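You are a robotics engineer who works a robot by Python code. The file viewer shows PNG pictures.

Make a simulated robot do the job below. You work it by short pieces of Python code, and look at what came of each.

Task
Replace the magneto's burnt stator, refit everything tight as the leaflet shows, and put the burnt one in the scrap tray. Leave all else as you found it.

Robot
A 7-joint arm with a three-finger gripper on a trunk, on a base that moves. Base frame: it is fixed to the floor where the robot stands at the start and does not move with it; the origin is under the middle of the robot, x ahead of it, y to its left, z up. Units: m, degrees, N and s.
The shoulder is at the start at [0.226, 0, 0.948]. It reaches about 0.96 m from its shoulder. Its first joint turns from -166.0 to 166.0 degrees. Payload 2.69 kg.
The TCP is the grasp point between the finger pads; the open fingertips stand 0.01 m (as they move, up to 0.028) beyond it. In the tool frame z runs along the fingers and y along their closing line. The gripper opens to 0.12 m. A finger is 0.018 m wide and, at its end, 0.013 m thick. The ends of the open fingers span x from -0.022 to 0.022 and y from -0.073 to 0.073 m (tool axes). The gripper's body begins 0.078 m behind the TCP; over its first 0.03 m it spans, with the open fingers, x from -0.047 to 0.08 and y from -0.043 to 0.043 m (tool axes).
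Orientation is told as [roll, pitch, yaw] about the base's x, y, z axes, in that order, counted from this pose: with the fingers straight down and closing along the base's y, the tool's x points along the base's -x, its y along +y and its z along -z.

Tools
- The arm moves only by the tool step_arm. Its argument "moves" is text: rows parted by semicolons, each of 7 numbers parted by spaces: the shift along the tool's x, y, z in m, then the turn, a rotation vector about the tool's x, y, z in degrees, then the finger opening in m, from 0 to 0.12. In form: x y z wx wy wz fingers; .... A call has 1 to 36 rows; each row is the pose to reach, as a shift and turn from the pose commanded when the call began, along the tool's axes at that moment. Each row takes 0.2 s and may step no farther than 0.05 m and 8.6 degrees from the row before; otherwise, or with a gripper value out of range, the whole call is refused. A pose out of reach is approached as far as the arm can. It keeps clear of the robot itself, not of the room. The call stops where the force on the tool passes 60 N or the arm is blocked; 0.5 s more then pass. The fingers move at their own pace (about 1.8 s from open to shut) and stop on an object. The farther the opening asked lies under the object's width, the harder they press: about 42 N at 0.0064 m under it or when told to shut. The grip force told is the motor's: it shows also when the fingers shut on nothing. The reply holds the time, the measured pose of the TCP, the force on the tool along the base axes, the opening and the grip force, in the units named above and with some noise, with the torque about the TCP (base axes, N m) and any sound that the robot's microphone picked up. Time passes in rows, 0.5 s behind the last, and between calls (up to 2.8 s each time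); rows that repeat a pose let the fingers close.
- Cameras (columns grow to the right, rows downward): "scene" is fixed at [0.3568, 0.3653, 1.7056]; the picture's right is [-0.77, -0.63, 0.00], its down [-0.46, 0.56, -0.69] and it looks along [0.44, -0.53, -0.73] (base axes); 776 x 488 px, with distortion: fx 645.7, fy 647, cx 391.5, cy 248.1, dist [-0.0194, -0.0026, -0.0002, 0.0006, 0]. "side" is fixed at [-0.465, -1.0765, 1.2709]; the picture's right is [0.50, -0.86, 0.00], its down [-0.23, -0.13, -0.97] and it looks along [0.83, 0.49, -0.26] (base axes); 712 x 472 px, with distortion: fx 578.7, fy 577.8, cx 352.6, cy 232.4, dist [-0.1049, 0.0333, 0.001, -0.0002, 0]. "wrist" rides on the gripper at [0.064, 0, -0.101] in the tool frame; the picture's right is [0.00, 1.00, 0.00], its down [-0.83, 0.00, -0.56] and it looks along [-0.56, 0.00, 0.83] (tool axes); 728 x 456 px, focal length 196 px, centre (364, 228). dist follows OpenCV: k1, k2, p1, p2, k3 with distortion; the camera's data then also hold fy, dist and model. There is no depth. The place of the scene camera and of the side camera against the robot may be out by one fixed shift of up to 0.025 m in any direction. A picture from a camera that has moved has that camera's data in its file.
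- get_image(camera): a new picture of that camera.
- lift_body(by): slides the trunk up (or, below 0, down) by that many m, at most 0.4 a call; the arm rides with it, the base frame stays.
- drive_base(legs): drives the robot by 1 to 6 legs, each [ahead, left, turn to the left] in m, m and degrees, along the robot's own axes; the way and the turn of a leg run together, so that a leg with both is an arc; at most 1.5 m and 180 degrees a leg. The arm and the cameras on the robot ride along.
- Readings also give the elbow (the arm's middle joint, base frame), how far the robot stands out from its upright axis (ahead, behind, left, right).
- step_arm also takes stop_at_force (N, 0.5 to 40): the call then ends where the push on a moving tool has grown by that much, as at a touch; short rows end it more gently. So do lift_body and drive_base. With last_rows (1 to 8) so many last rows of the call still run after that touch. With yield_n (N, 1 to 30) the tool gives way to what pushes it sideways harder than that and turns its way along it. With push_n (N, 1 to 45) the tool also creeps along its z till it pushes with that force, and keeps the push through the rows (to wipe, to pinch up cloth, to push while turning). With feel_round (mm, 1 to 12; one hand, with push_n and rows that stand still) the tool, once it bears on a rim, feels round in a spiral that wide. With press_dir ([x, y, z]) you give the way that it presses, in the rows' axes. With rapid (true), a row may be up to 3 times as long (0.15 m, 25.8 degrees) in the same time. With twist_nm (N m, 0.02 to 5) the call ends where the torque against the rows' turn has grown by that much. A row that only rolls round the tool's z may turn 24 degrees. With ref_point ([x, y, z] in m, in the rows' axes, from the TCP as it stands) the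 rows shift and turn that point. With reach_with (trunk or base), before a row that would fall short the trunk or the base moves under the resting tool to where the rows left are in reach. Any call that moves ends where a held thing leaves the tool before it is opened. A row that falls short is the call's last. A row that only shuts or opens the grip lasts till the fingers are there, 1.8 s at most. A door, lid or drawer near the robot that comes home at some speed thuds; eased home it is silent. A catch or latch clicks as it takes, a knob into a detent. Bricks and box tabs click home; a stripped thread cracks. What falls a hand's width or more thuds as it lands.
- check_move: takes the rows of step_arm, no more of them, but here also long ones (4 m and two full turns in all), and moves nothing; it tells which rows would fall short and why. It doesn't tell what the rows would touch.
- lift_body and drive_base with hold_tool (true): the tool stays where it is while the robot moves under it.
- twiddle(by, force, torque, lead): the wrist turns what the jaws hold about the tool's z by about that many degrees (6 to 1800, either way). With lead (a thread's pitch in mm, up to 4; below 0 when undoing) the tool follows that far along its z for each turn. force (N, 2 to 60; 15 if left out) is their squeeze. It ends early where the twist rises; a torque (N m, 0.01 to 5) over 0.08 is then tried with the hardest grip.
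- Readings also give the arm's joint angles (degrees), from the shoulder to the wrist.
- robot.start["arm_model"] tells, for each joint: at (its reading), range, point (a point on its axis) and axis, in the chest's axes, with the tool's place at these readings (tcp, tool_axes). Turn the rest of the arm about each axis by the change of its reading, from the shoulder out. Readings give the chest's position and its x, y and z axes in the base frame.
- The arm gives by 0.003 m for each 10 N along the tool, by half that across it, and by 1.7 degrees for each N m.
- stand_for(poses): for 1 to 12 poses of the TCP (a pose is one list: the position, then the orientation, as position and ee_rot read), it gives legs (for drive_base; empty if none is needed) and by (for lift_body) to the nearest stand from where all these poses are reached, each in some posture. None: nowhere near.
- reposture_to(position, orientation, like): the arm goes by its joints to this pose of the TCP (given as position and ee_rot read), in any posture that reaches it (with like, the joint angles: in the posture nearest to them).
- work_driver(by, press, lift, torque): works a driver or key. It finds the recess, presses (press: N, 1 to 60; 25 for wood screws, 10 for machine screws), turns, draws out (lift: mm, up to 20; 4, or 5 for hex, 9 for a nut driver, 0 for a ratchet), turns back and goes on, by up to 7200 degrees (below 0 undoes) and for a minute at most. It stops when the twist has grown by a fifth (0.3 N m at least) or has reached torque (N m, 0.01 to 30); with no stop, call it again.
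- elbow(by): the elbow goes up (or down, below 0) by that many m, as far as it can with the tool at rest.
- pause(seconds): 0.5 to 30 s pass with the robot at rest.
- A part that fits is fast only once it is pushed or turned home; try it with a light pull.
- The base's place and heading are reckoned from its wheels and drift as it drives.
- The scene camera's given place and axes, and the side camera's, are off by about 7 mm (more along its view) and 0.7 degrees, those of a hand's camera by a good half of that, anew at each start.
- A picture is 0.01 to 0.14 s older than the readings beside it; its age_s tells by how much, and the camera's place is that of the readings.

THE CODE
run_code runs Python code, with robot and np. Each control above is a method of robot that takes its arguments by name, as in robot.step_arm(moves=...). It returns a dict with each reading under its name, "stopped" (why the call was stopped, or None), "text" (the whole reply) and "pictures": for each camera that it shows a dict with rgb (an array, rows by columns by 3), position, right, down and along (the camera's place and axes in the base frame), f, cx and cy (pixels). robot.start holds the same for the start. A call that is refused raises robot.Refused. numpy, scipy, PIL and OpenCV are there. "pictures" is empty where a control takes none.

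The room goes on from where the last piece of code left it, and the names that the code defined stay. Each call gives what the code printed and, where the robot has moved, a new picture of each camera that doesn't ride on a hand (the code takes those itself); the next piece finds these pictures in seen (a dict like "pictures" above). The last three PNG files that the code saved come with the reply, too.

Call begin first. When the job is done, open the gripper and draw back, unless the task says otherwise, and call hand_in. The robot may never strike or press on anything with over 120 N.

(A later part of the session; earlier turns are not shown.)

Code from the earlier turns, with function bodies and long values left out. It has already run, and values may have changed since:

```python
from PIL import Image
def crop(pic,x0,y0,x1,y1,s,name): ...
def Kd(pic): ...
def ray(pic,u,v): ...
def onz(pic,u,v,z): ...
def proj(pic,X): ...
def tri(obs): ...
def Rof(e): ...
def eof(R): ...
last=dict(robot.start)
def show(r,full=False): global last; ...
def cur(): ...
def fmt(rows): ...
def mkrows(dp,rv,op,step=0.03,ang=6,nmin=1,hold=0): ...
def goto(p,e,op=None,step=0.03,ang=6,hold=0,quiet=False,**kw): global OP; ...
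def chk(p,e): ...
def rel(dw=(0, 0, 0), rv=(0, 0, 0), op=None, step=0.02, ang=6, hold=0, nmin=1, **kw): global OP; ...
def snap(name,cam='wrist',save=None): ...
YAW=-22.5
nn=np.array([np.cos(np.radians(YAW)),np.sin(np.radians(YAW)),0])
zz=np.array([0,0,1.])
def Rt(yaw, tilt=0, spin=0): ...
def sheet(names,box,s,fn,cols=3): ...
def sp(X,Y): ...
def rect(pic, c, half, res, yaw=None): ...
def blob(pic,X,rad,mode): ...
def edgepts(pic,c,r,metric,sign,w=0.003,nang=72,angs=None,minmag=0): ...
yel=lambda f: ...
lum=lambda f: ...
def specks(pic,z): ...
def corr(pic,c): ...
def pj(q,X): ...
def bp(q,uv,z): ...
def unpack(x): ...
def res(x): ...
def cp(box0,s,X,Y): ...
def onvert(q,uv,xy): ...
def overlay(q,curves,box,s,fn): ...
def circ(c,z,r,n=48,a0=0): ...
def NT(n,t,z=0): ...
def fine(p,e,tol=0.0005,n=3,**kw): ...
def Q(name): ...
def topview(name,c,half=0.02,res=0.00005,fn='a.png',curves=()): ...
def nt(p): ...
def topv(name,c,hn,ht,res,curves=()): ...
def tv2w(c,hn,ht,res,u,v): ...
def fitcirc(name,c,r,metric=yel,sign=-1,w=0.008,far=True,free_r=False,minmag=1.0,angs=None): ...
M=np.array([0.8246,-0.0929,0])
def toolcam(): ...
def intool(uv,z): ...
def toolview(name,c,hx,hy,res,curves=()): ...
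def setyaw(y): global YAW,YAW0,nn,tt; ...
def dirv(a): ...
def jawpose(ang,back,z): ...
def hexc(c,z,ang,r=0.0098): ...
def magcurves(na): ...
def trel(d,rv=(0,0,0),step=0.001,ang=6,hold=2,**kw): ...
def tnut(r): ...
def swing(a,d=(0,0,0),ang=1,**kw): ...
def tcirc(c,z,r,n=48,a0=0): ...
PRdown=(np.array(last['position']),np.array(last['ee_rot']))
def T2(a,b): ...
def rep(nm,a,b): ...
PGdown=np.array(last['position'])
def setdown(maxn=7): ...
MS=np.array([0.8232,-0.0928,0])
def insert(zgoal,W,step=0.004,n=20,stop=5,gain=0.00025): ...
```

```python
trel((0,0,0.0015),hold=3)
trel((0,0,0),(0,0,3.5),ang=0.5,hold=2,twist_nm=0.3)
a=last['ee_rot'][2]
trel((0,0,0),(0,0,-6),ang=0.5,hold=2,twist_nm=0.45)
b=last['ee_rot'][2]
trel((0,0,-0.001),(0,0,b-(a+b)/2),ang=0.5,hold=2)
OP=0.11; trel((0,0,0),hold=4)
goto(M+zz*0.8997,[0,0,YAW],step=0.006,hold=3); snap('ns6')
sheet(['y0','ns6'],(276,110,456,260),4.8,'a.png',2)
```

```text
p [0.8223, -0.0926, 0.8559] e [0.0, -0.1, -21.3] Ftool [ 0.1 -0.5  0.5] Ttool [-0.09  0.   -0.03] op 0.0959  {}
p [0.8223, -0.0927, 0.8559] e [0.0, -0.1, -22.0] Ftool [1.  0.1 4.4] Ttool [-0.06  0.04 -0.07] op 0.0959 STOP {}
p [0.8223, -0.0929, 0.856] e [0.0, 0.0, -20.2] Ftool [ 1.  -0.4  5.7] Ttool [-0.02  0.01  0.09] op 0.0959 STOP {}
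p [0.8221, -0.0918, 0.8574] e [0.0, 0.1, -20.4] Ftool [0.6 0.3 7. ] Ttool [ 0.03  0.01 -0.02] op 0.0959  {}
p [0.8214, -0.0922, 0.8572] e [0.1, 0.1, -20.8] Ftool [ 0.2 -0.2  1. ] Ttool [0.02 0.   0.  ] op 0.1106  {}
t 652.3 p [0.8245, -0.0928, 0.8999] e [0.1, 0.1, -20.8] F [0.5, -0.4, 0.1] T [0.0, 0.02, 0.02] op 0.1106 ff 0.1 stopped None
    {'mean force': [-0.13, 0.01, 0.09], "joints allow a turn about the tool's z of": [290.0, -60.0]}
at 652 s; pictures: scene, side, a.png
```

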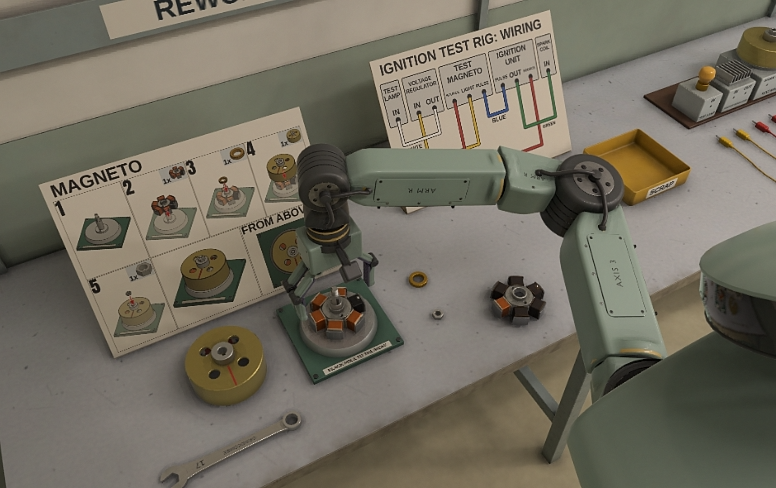

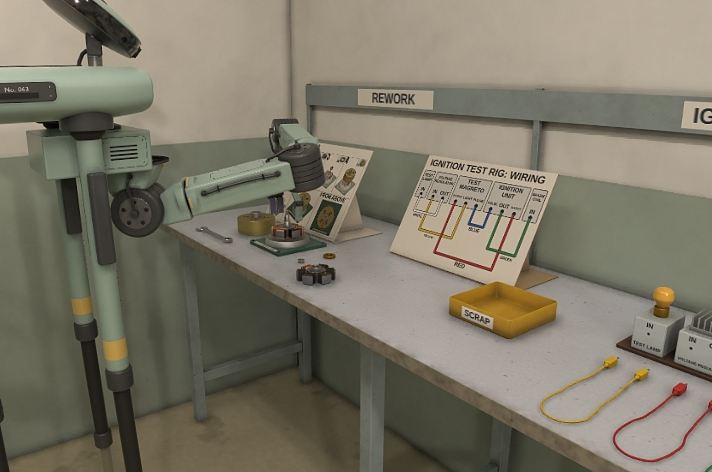

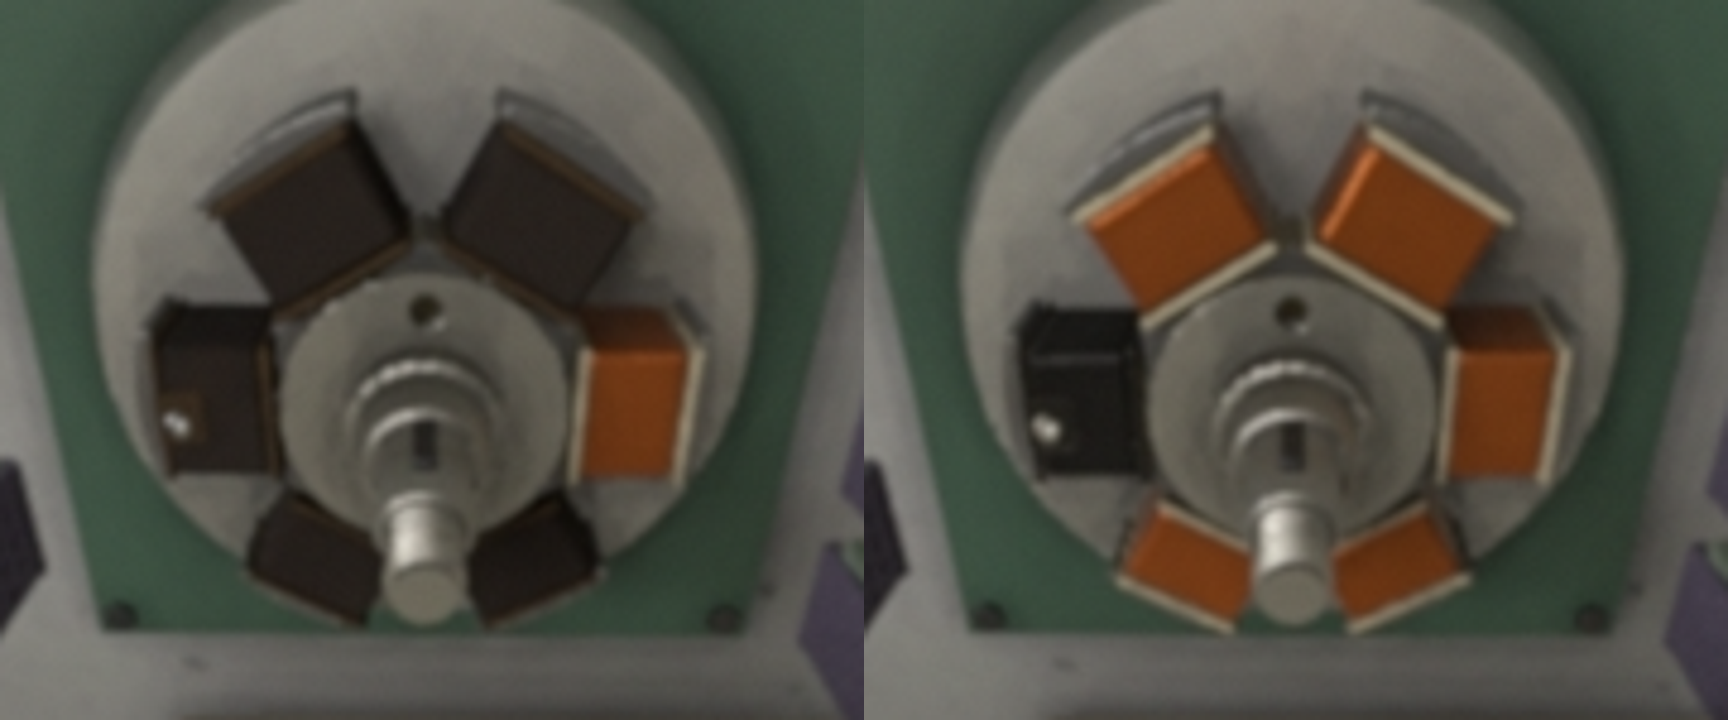

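```python
goto(M+zz*0.96,[0,0,YAW],step=0.015,quiet=True)
PGx=np.r_[PGdown[:2],0]
goto(PGx+zz*0.96,[0,0,YAW],op=0.048,quiet=True)
goto(PGx+zz*0.84,[0,0,YAW],step=0.015,hold=3)
snap('h0')
zn=last['position'][2]-0.811
Image.fromarray(toolview('h0',(0,0,zn),0.025,0.025,0.00005,[tcirc((0,0),zn,0.017),tcirc((0,0),zn,0.0105)])).save('a.png')
```

```text
t 657.7 p [0.7881, -0.2639, 0.8407] e [-0.3, 0.3, -21.0] F [0.4, -0.5, 0.2] T [-0.02, 0.02, 0.02] op 0.0482 ff 0.2 stopped None
    {'mean force': [0.04, 0.23, 0.05], "joints allow a turn about the tool's z of": [310.0, -40.0]}
at 658 s; pictures: scene, side, a.png
```

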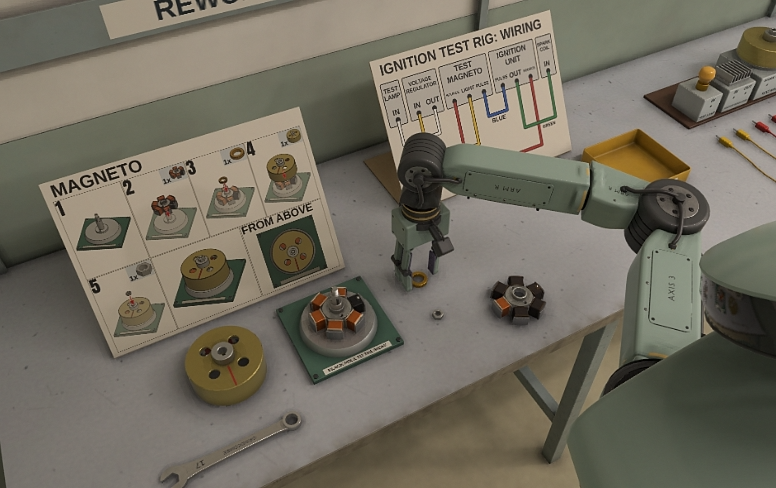

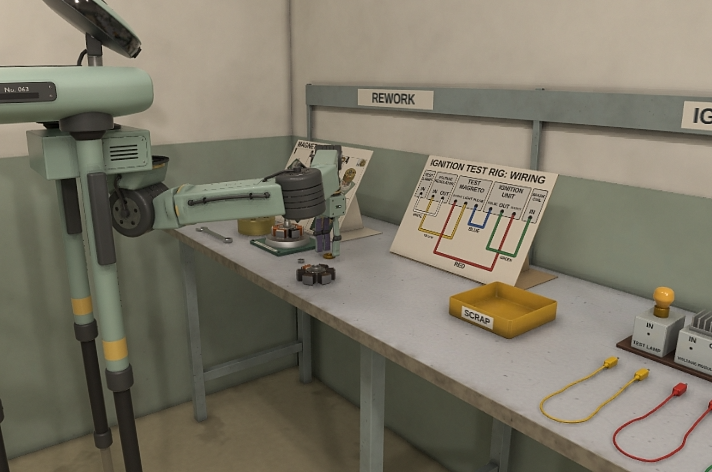

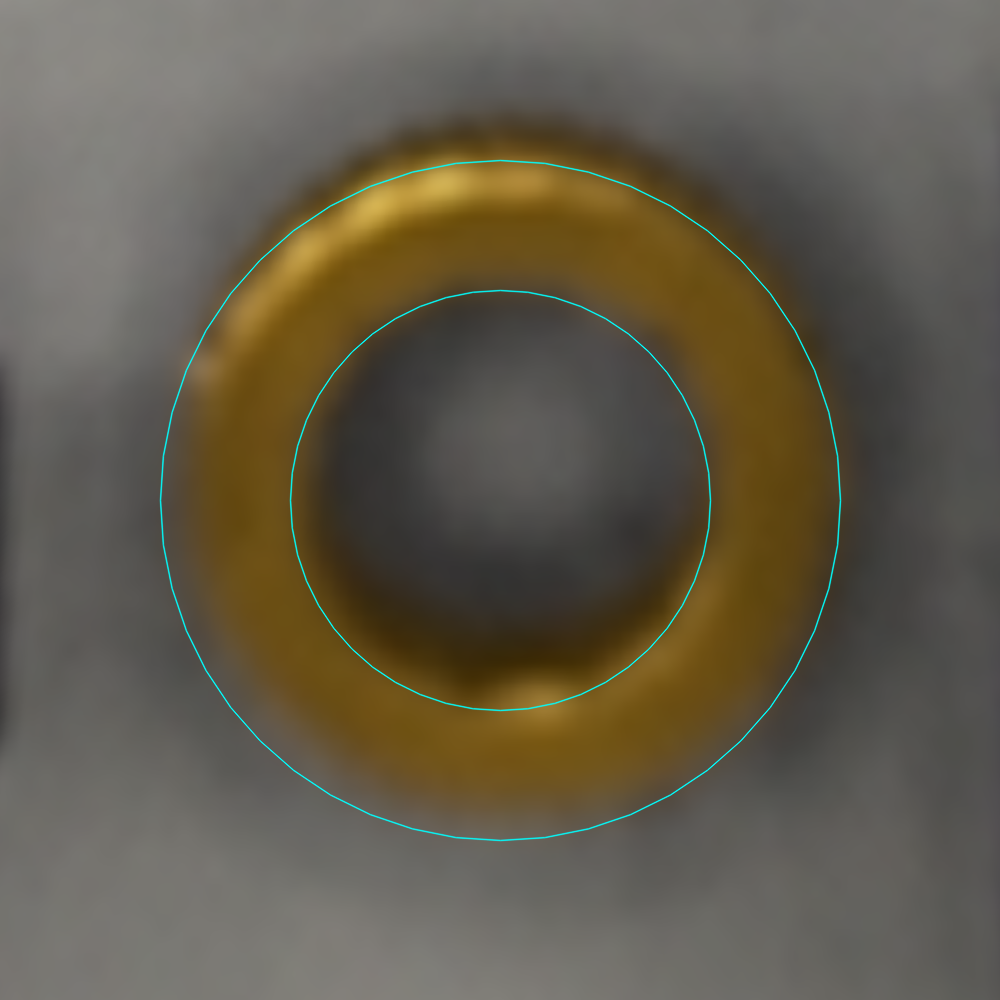

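```python
p=np.array(last['position'])+cur()[1]@np.array([0.0006,0.0005,0]); p[2]=0.8295
goto(p,[0,0,YAW],step=0.002,hold=3,stop_at_force=3)
OP=0.030; trel((0,0,0),hold=5)
OP=0.0; trel((0,0,0),hold=3)
egrip=np.array(last['ee_rot'])
trel((0,0,-0.02),step=0.004); snap('h1')
trel((0,0,-0.11),step=0.02)
goto(M+zz*0.96,[0,0,YAW],hold=2,quiet=True)
goto(M+zz*0.94,[0,0,YAW],step=0.005,hold=3,stop_at_force=3)
snap('h2')
sheet(['g8','h1','h2'],(321,165,411,265),6,'a.png',3)
```

```text
t 659.7 p [0.7868, -0.2638, 0.8294] e [0.1, 0.0, -20.9] F [-0.1, -1.0, 0.0] T [0.03, 0.03, -0.01] op 0.0482 ff 0.0 stopped None
    {'mean force': [0.06, -0.43, -0.03], "joints allow a turn about the tool's z of": [310.0, -40.0]}
p [0.7871, -0.2636, 0.8295] e [0.1, 0.0, -20.9] Ftool [-0.   0.3 -0. ] Ttool [-0.03 -0.01 -0.  ] op 0.0322  {}
p [0.7871, -0.2636, 0.8295] e [0.1, 0.0, -20.9] Ftool [ 0.  -0.1 -0.3] Ttool [ 0.02  0.02 -0.02] op 0.0322  {}
p [0.7871, -0.2633, 0.8504] e [0.1, 0.0, -20.9] Ftool [ 0.3 -0.4  0.2] Ttool [ 0.    0.01 -0.03] op 0.0322  {}
p [0.7871, -0.2618, 0.9599] e [0.1, 0.1, -20.9] Ftool [ 0.4 -0.  -0. ] Ttool [0.03 0.01 0.  ] op 0.0322  {}
t 669.4 p [0.823, -0.0922, 0.9402] e [-0.1, -0.4, -20.9] F [0.2, -1.2, -0.2] T [0.0, 0.0, 0.01] op 0.0322 ff 39.5 stopped None
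    {'mean force': [-0.1, 0.01, -0.35], "joints allow a turn about the tool's z of": [290.0, -60.0]}
at 669 s; pictures: scene, side, a.png
```

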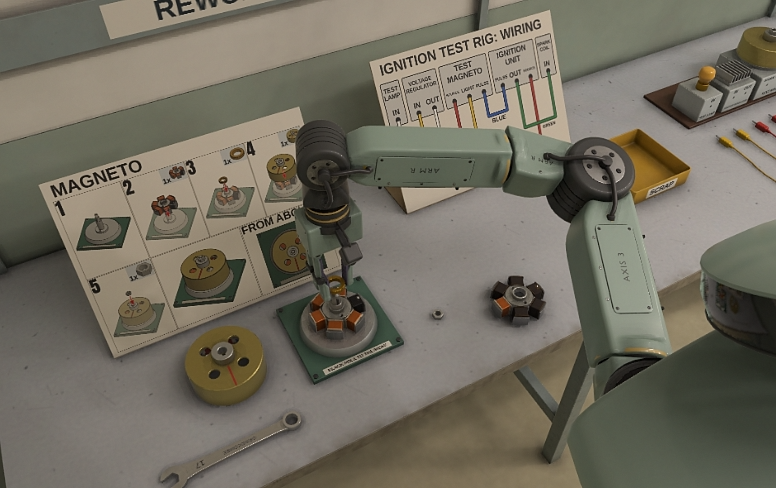

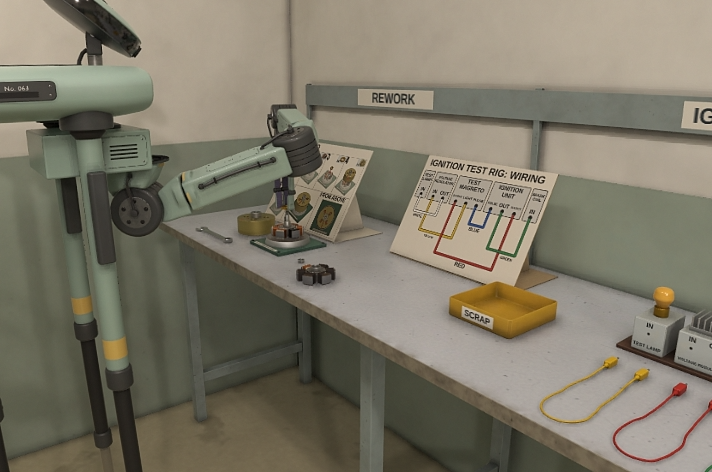

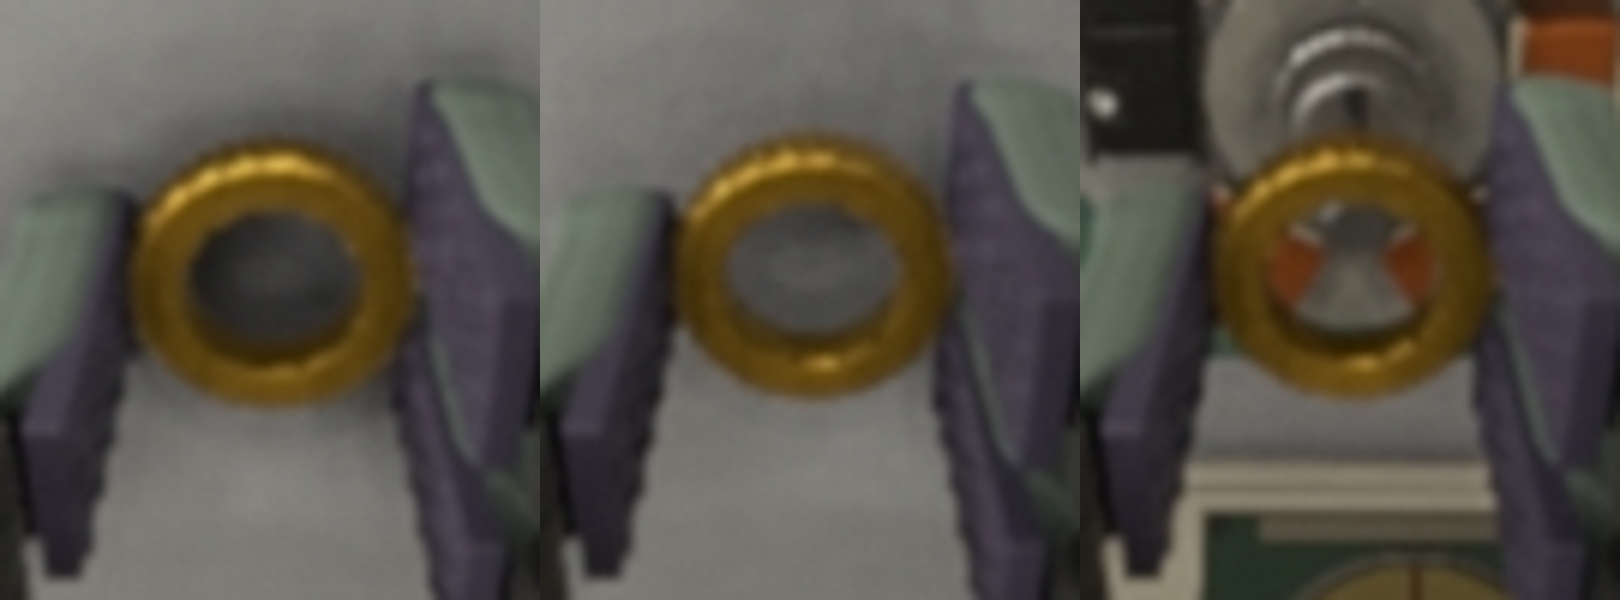

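```python
MR=np.array([0.8246,-0.0930,0])
goto(MR+zz*0.906,[0,0,YAW],step=0.003,hold=3,stop_at_force=3)
snap('h3')
zn=0.0195
sheet(['g6','h3'],(326,175,406,255),10,'a.png',2)
```

```text
t 672.6 p [0.8247, -0.0949, 0.9061] e [0.2, 0.2, -20.8] F [0.4, 0.2, 0.2] T [0.03, 0.03, -0.05] op 0.0322 ff 40.1 stopped None
    {'mean force': [0.16, -0.11, -0.54], "joints allow a turn about the tool's z of": [290.0, -60.0]}
at 673 s; pictures: scene, side, a.png
```

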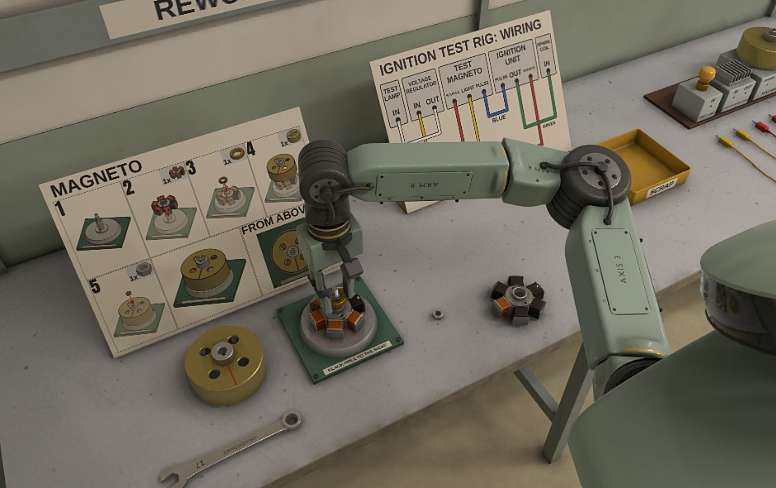

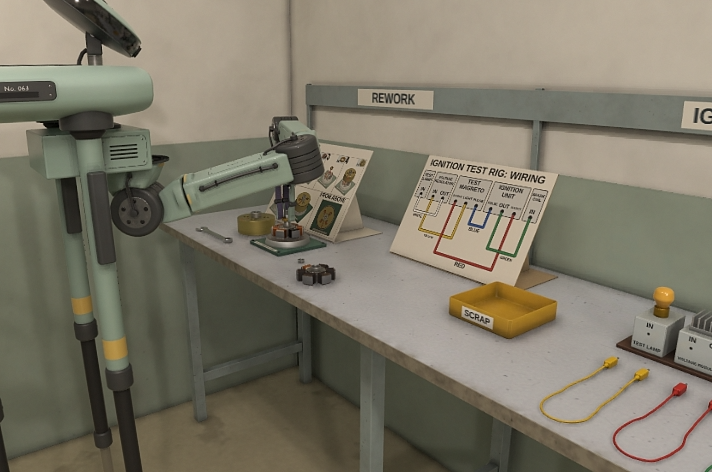

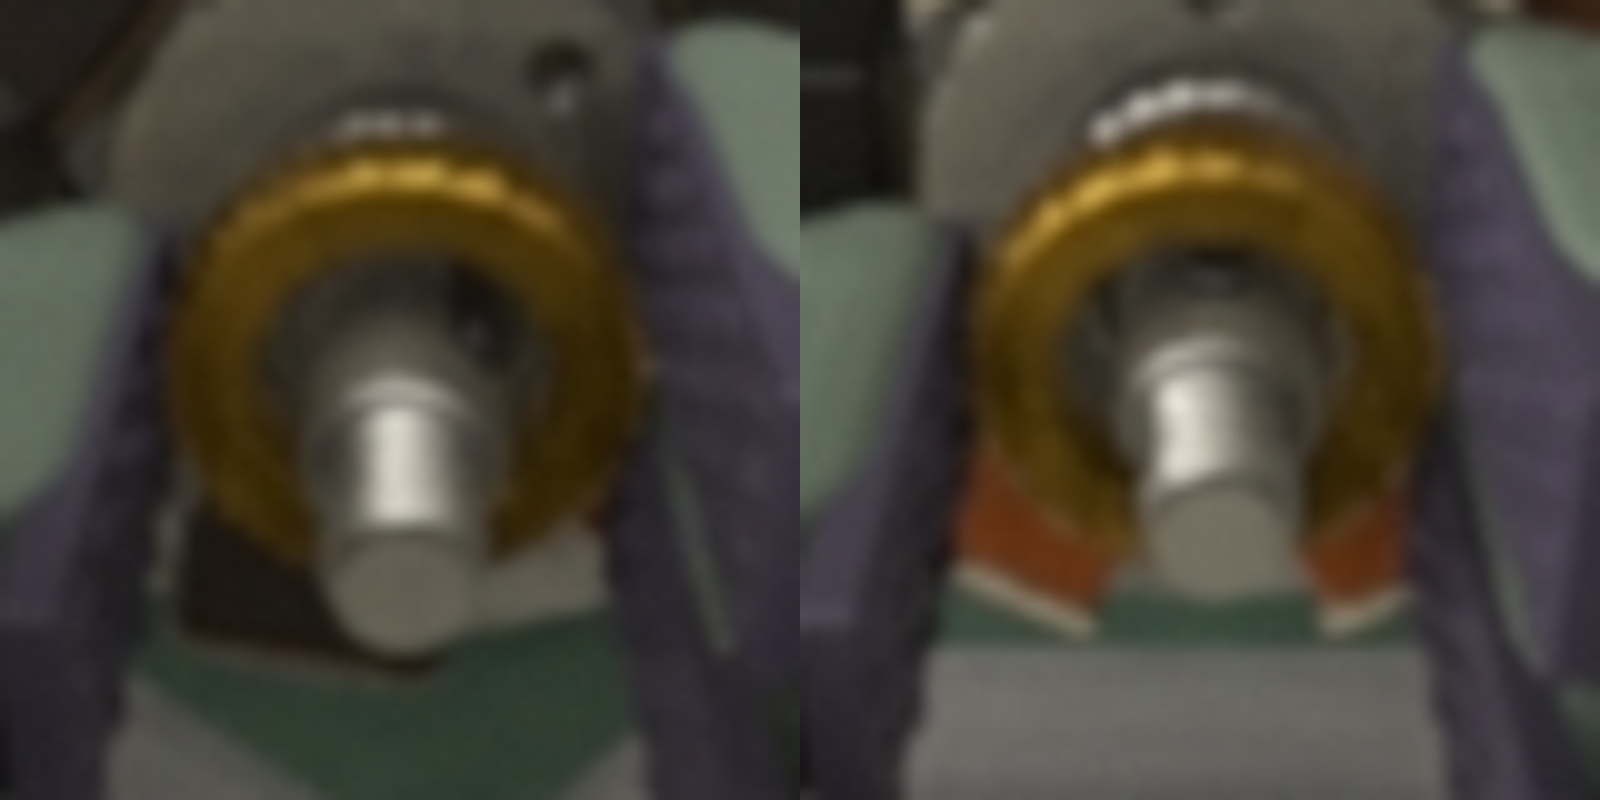

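```python
trel((0,0.0009,0),hold=2)
for i in range(6):
    r=trel((0,0,0.002),step=0.001,hold=3,stop_at_force=4)
    F=cur()[1].T@np.array(r.get('mean force',r['force']))
    if r['stopped'] or F[2]<-2.5: break
snap('h4')
sheet(['g5','h4'],(326,175,406,255),10,'a.png',2)
```

```text
p [0.825, -0.0933, 0.9055] e [0.2, 0.2, -20.8] Ftool [ 0.3 -0.4  0.1] Ttool [-0.02  0.02 -0.01] op 0.0322  {}
p [0.8251, -0.0927, 0.9031] e [0.2, 0.2, -20.8] Ftool [0.1 0.4 0.3] Ttool [-0.01  0.01  0.01] op 0.0322  {}
p [0.8252, -0.0927, 0.9017] e [0.2, 0.3, -20.8] Ftool [ 0.5  0.  -0.7] Ttool [0.   0.03 0.01] op 0.0322  {}
p [0.8223, -0.0933, 0.8996] e [0.0, 0.2, -20.9] Ftool [ 3.8  0.5 -0.8] Ttool [-0.    0.02 -0.02] op 0.0322 STOP {}
at 677 s; pictures: scene, side, a.png
```

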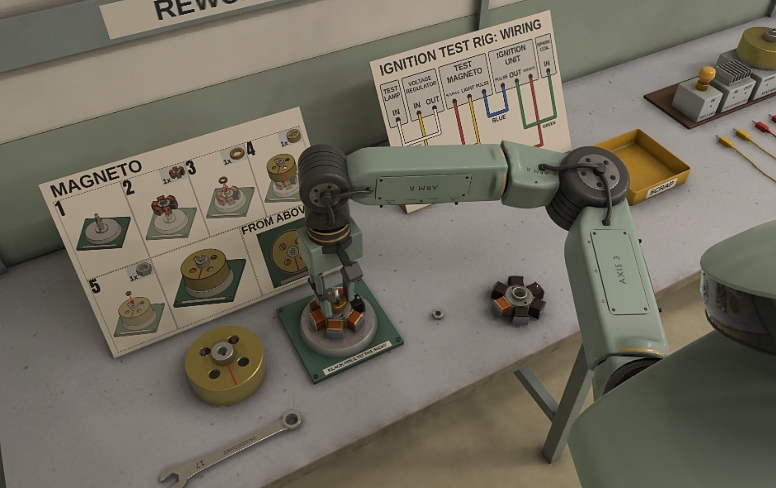

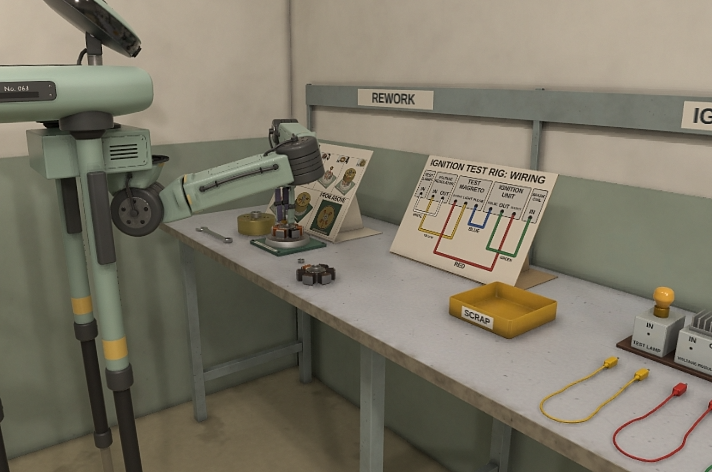

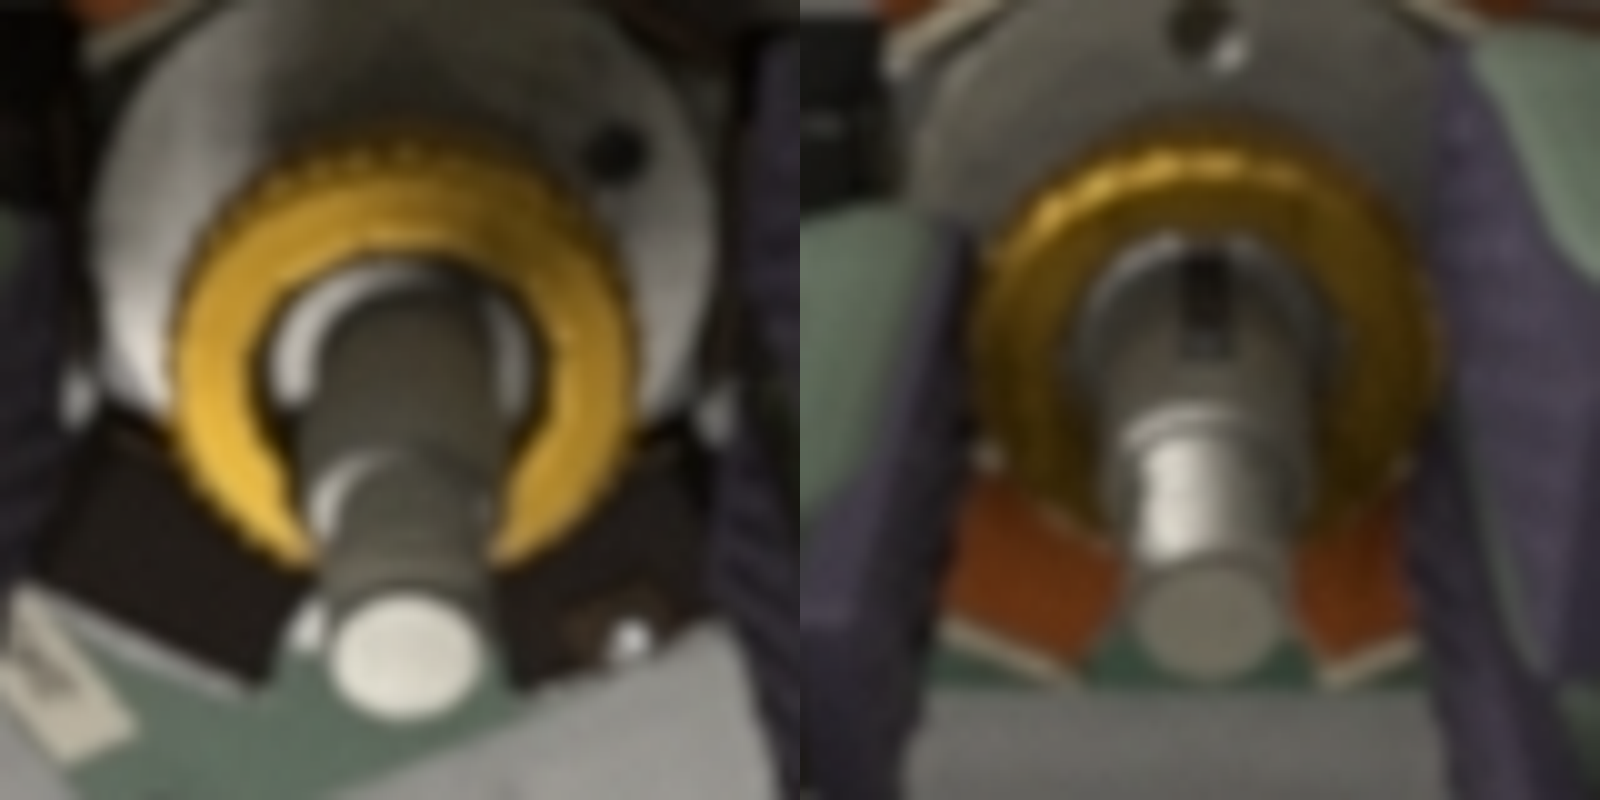

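```python
def relax(n=3,gain=0.0003,tol=0.8):
    for i in range(n):
        F=cur()[1].T@np.array(last.get('mean force',last['force']))
        if np.abs(F[:2]).max()<tol: break
        d=np.clip(F[:2]*gain,-0.001,0.001)
        trel((d[0],d[1],0),hold=3)
trel((0,0,0),hold=3); relax()
for i in range(5):
    r=trel((0,0,0.001),step=0.001,hold=3)
    F=cur()[1].T@np.array(r['mean force'])
    if F[2]<-2.5: break
relax()
for i in range(4):
    r=trel((0,0,0.0015/6),(0,0,60),ang=6,hold=3,twist_nm=0.2)
    if r['stopped']: break
    relax(1)
```

```text
p [0.8223, -0.0933, 0.8996] e [0.0, 0.2, -20.9] Ftool [0.4 0.5 0. ] Ttool [0.02 0.02 0.03] op 0.0322  {}
p [0.8223, -0.0933, 0.8996] e [0.0, 0.2, -20.9] Ftool [ 0.2 -0.2 -2.4] Ttool [ 0.05 -0.02 -0.01] op 0.0322  {}
p [0.8223, -0.0933, 0.8996] e [0.0, 0.2, -20.9] Ftool [ 0.2 -0.1 -4.7] Ttool [ 0.02 -0.01 -0.02] op 0.0322  {}
p [0.8225, -0.0928, 0.8993] e [-0.2, 0.2, -80.7] Ftool [ 2.1 -1.5 -4.7] Ttool [-0.09  0.08 -0.05] op 0.0322  {}
p [0.8225, -0.0928, 0.8993] e [-0.2, 0.2, -80.7] Ftool [ 1.   1.4 -4.8] Ttool [-0.12  0.01 -0.02] op 0.0322  {}
p [0.8244, -0.0912, 0.899] e [-0.2, -0.1, -140.8] Ftool [ 2.9  1.9 -4.9] Ttool [-0.16  0.14 -0.03] op 0.0322  {}
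p [0.8245, -0.0912, 0.899] e [-0.2, -0.2, -140.8] Ftool [ 0.  -1.  -4.9] Ttool [ 0.06 -0.01 -0.  ] op 0.0322  {}
p [0.8248, -0.0915, 0.8988] e [0.0, -0.1, 159.1] Ftool [-0.4  0.  -5.3] Ttool [-0.02 -0.06 -0.06] op 0.0322  {}
p [0.8253, -0.0918, 0.8989] e [0.1, -0.3, 99.1] Ftool [ 1.8 -1.2 -4.6] Ttool [ 0.06  0.09 -0.06] op 0.0322  {}
p [0.8253, -0.0918, 0.8989] e [0.2, -0.3, 99.1] Ftool [ 0.5  0.5 -4.5] Ttool [0.04 0.05 0.02] op 0.0322  {}
at 694 s; pictures: scene, side
```

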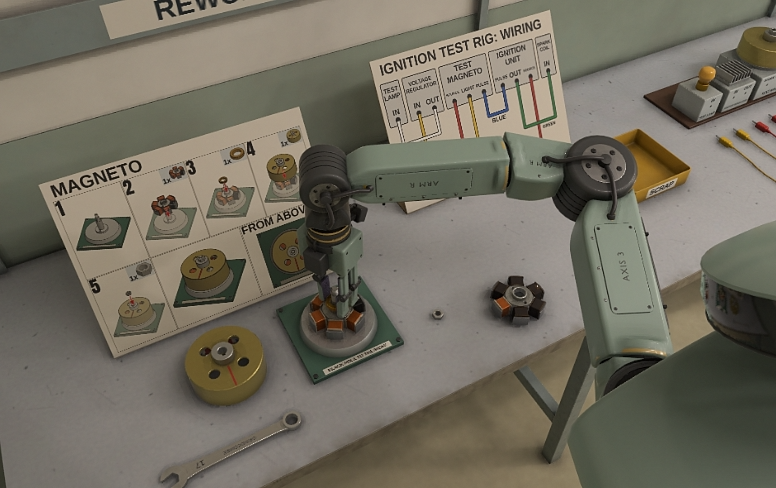

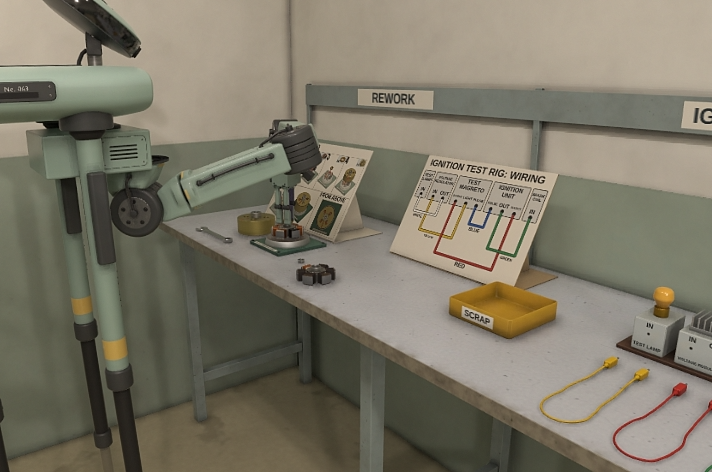

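```python
trel((0,0,-0.0018),hold=3)
r=trel((0,0,-0.0016),hold=3)
F=cur()[1].T@np.array(r['mean force'])
trel((0,0,0.0014),hold=3)
print('held' if F[2]>2 else 'not held')
```

```text
p [0.8253, -0.0918, 0.8989] e [0.1, -0.4, 99.1] Ftool [-0.3  0.2 -0. ] Ttool [0.11 0.03 0.02] op 0.0322  {}
p [0.8253, -0.0918, 0.8989] e [0.1, -0.4, 99.1] Ftool [-0.7  1.1  5.2] Ttool [0.14 0.05 0.05] op 0.0322  {}
p [0.8253, -0.0918, 0.8989] e [0.1, -0.4, 99.1] Ftool [-0.3  1.4  3.3] Ttool [0.07 0.03 0.02] op 0.0322  {}
held
at 697 s; pictures: scene, side
```

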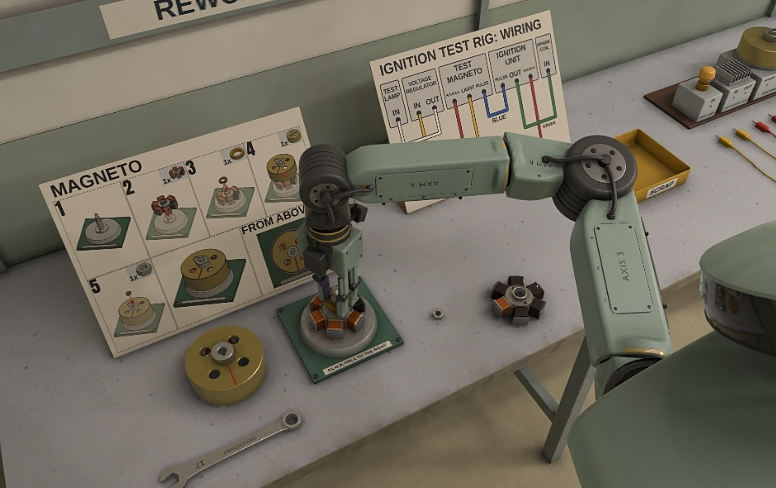

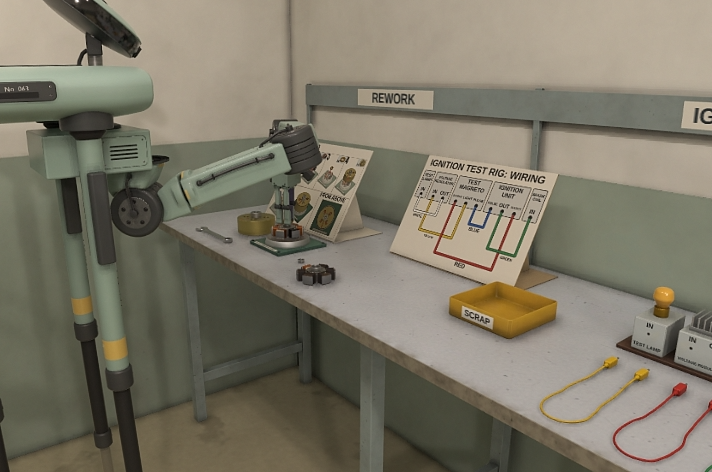

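```python
trel((0,0,0.0008),hold=2)
OP=0.044; trel((0,0,0),hold=4)
goto(np.r_[0.8246,-0.0927,0.8972],[0,0,-140],ang=8,hold=2)
fine(np.r_[0.8246,-0.0927,0.8972],[0,0,-140],tol=0.0008)
r=show(robot.twiddle(by=1200,force=15,lead=1.5,torque=0.15),True)
OP=last['opening'] if last['finger_force']<2 else 0.0
snap('h5')
sheet(['g4','h5'],(321,175,411,275),8,'a.png',2)
```

```text
p [0.8253, -0.0918, 0.8989] e [0.1, -0.4, 99.1] Ftool [ 0.1  0.9 -0. ] Ttool [0.11 0.04 0.03] op 0.0322  {}
p [0.8254, -0.0918, 0.8989] e [0.1, -0.2, 99.1] Ftool [-0.2  0.2  0.2] Ttool [-0.01 -0.02  0.01] op 0.0446  {}
t 702.8 p [0.8245, -0.0954, 0.8965] e [-0.1, -0.2, -139.6] F [-0.4, -0.1, -0.3] T [0.02, -0.01, 0.02] op 0.0446 ff 0.1 stopped None
    {'mean force': [-0.55, 0.07, -0.11], "joints allow a turn about the tool's z of": [170.0, -180.0]}
t 704.2 p [0.8241, -0.0933, 0.8971] e [-0.1, 0.3, -140.1] F [0.5, 0.9, -0.5] T [0.02, 0.01, 0.01] op 0.0446 ff 0.1 stopped None
    {'mean force': [-0.04, 0.72, -0.21], "joints allow a turn about the tool's z of": [170.0, -180.0]}
time: 760.3
position: [0.8241, -0.0921, 0.8938]
ee_rot: [0.4, 0.7, 170.0]
force: [0.3, 0.0, -0.3]
mean force: [-0.04, 0.02, -0.06]
torque: [0.01, 0.05, 0.01]
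opening: 0.048
finger_force: 0.1
joint angles: [32.6, 111.0, -89.1, 101.5, -70.1, 86.8, 57.1]
elbow: [0.5514, -0.3337, 1.1366]
trunk travel left (down, up): [-0.585, 0.028]
robot x, y, heading: [0.1167, 0.0021, -21.2]
stands out: [0.78, 0.306, 0.306, 0.306]
chest position: [0.2331, -0.0441, 1.0077]
chest axes: [[0.9313, -0.3641, 0.0], [0.3641, 0.9313, 0.0], [0.0, 0.0, 1.0]]
fingers rolled: 820.0
strokes: 7
stopped: the twist at the wrist rose to the torque asked for
at 760 s; pictures: scene, side, a.png
```

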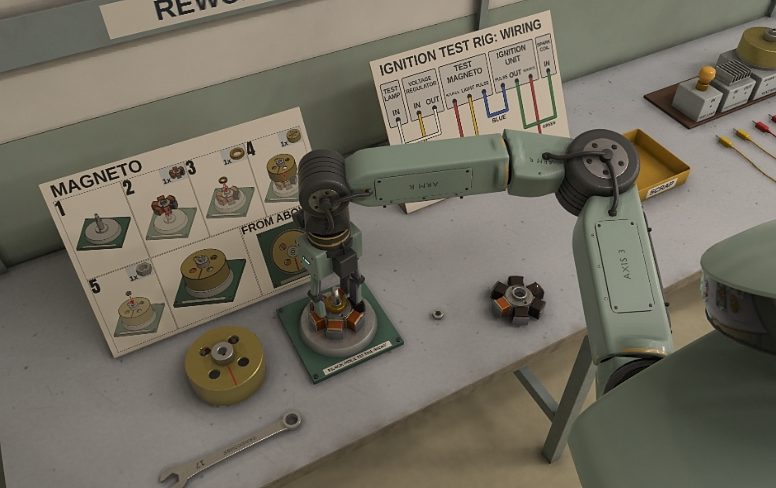

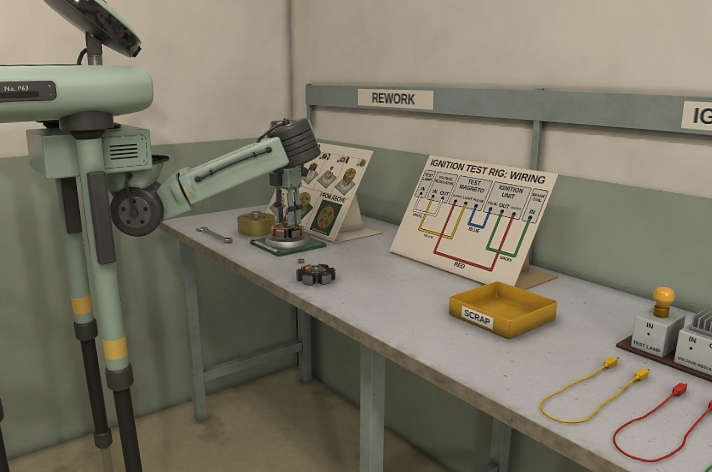

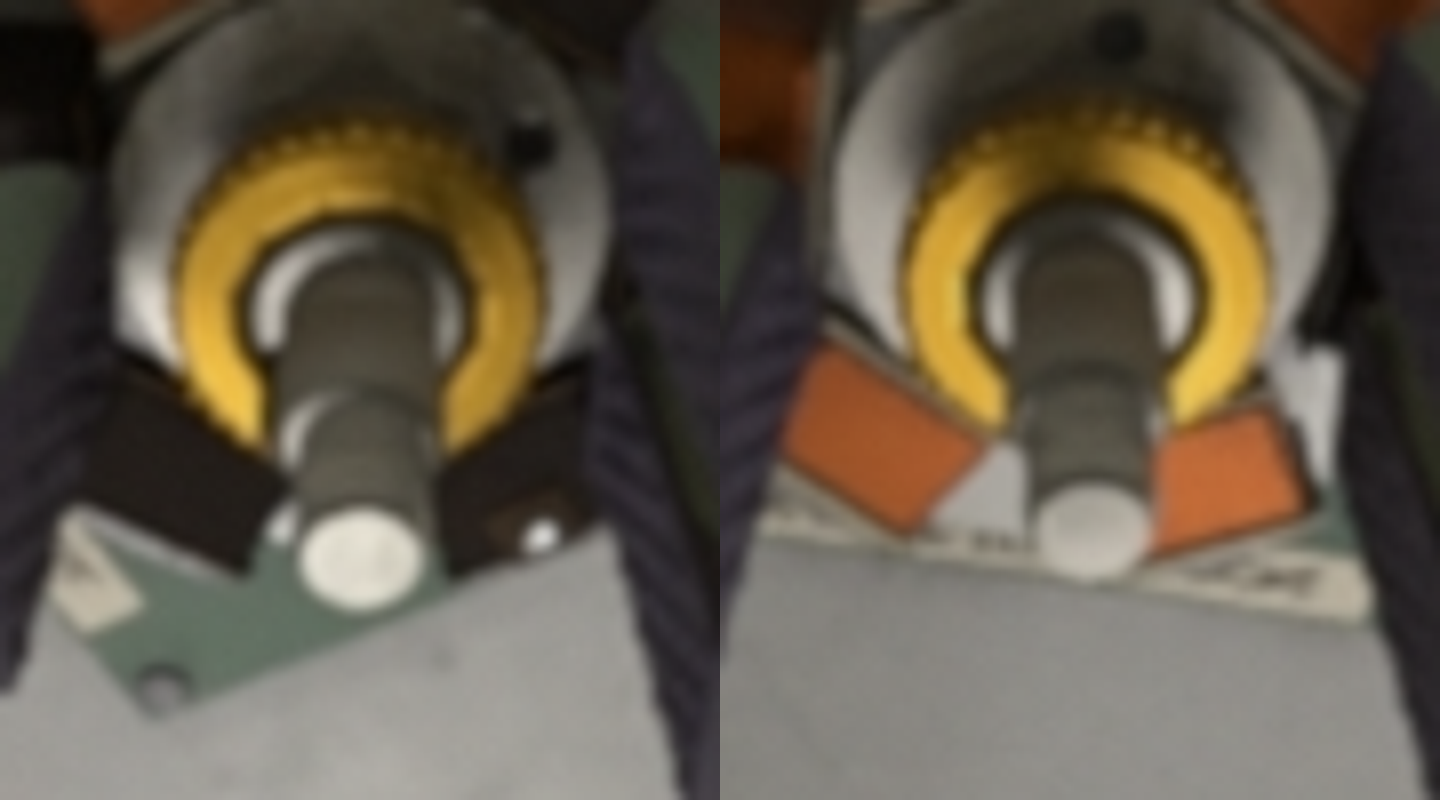

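```python
goto(np.r_[0.8246,-0.0927,0.8925],[0,0,-150],ang=8,hold=2)
OP=0.0; trel((0,0,0),hold=6); relax()
def meanT(n=4):
    T=[]
    for i in range(n):
        r=robot.pause(seconds=0.5); globals()['last']=r; T.append(Rof(r['ee_rot']).T@np.array(r['torque']))
    return np.mean(T,0)
for i in range(10):
    r=trel((0,0,0),(0,0,4),ang=1,hold=1)
    T=meanT(3); print('    Tz %.3f'%T[2])
    if T[2]<-0.44: break
```

```text
t 762.0 p [0.8251, -0.0934, 0.8934] e [0.3, 0.2, -150.0] F [0.3, -0.1, 0.0] T [0.0, 0.03, -0.01] op 0.048 ff 0.0 stopped None
    {'mean force': [0.06, -0.15, -0.25], "joints allow a turn about the tool's z of": [160.0, -190.0]}
p [0.8246, -0.0934, 0.8925] e [0.2, 0.2, -150.0] Ftool [ 0.2 -1.7 -0.2] Ttool [ 0.06  0.04 -0.07] op 0.0323  {}
p [0.8246, -0.0935, 0.8925] e [0.2, 0.2, -149.9] Ftool [ 0.2 -2.4  0.1] Ttool [ 0.02  0.   -0.06] op 0.0323  {}
p [0.8246, -0.0934, 0.8925] e [0.2, 0.2, -149.9] Ftool [ 0.2 -0.9 -0.3] Ttool [ 0.02  0.04 -0.1 ] op 0.0323  {}
p [0.8247, -0.0934, 0.8926] e [0.2, 0.1, -149.9] Ftool [-2.7 -0.2  0.1] Ttool [ 0.07  0.   -0.07] op 0.0323  {}
p [0.8247, -0.0934, 0.8925] e [0.2, 0.1, -153.7] Ftool [0.2 3.4 0.6] Ttool [ 0.03 -0.01 -0.33] op 0.0323  {}
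    Tz -0.290
p [0.8247, -0.0934, 0.8925] e [0.2, 0.1, -157.2] Ftool [0.8 3.9 0. ] Ttool [-0.02 -0.04 -0.34] op 0.0323  {}
    Tz -0.347
p [0.8247, -0.0934, 0.8925] e [0.2, 0.3, -161.5] Ftool [ 1.6  2.8 -0.3] Ttool [-0.04 -0.07 -0.38] op 0.0323  {}
    Tz -0.350
p [0.8251, -0.0934, 0.8924] e [0.4, 0.0, -165.3] Ftool [ 0.4  2.9 -0.6] Ttool [-0.07  0.03 -0.41] op 0.0323  {}
    Tz -0.427
p [0.8254, -0.0929, 0.8927] e [0.3, 0.3, -169.3] Ftool [ 1.8  2.7 -0.1] Ttool [-0.03  0.06 -0.39] op 0.0328  {}
    Tz -0.380
p [0.8233, -0.0928, 0.8925] e [0.4, 0.1, -173.2] Ftool [2.2 1.9 0.2] Ttool [-0.04  0.01 -0.38] op 0.0324  {}
    Tz -0.350
p [0.8236, -0.0928, 0.8925] e [0.4, 0.2, -177.3] Ftool [-0.2  4.  -1.2] Ttool [-0.16 -0.   -0.48] op 0.0324  {}
    Tz -0.444
at 785 s; pictures: scene, side
```

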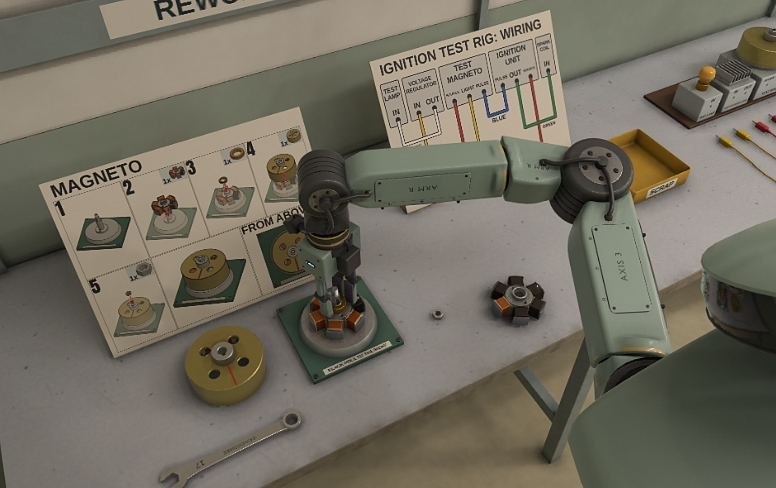

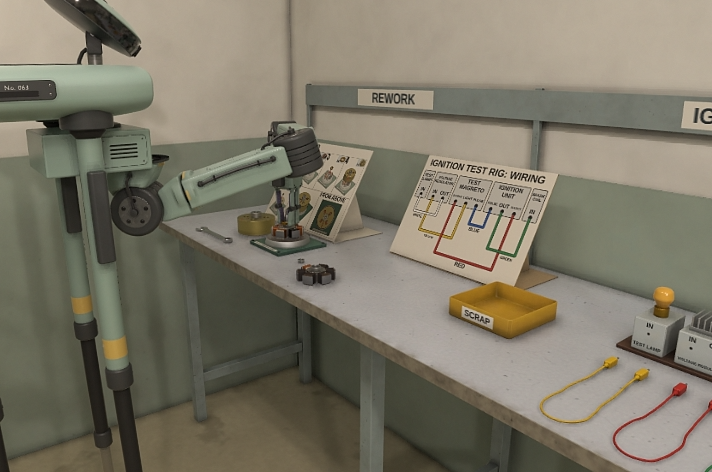

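```python
OP=0.05; trel((0,0,0),hold=4)
goto(M+zz*0.96,[0,0,-177],step=0.012,quiet=True)
goto(M+zz*0.96,[0,0,YAW],op=0.07,ang=8,quiet=True)
goto(M-0.03*nn+zz*0.935,Rt(YAW,22),step=0.01,hold=3); snap('w2')
sheet(['w1','w2'],(296,100,436,270),6,'a.png',2)
goto(M+zz*0.98,[0,0,YAW],op=0.05,quiet=True)
PRx=np.r_[PRdown[0][:2],0]
goto(PRx+zz*0.98,[0,0,-21.0],quiet=True)
goto(PRx+zz*0.90,[0,0,-21.0],step=0.01,hold=3)
snap('t0')
zn=last['position'][2]-(0.895-0.0304)
Image.fromarray(toolview('t0',(0,0,zn),0.025,0.025,0.00005,[tcirc((0,0),zn,0.017)])).save('b.png')
```

```text
p [0.8235, -0.0927, 0.8925] e [0.5, 0.1, -177.4] Ftool [0.3 0.  0. ] Ttool [ 0.03  0.02 -0.02] op 0.0507  {}
t 794.6 p [0.7969, -0.0814, 0.9358] e [0.2, -22.0, -20.9] F [0.2, -0.4, 0.2] T [-0.04, -0.02, 0.01] op 0.0704 ff 0.0 stopped None
    {'mean force': [-0.06, -0.15, -0.15], "joints allow a turn about the tool's z of": [270.0, -70.0]}
t 800.0 p [0.896, 0.0866, 0.8997] e [0.1, -0.3, -21.0] F [-0.9, 0.3, -0.7] T [0.03, -0.02, -0.05] op 0.0505 ff 0.1 stopped None
    {'mean force': [-0.12, 0.05, -0.17], "joints allow a turn about the tool's z of": [280.0, -60.0]}
at 800 s; pictures: scene, side, a.png, b.png
```

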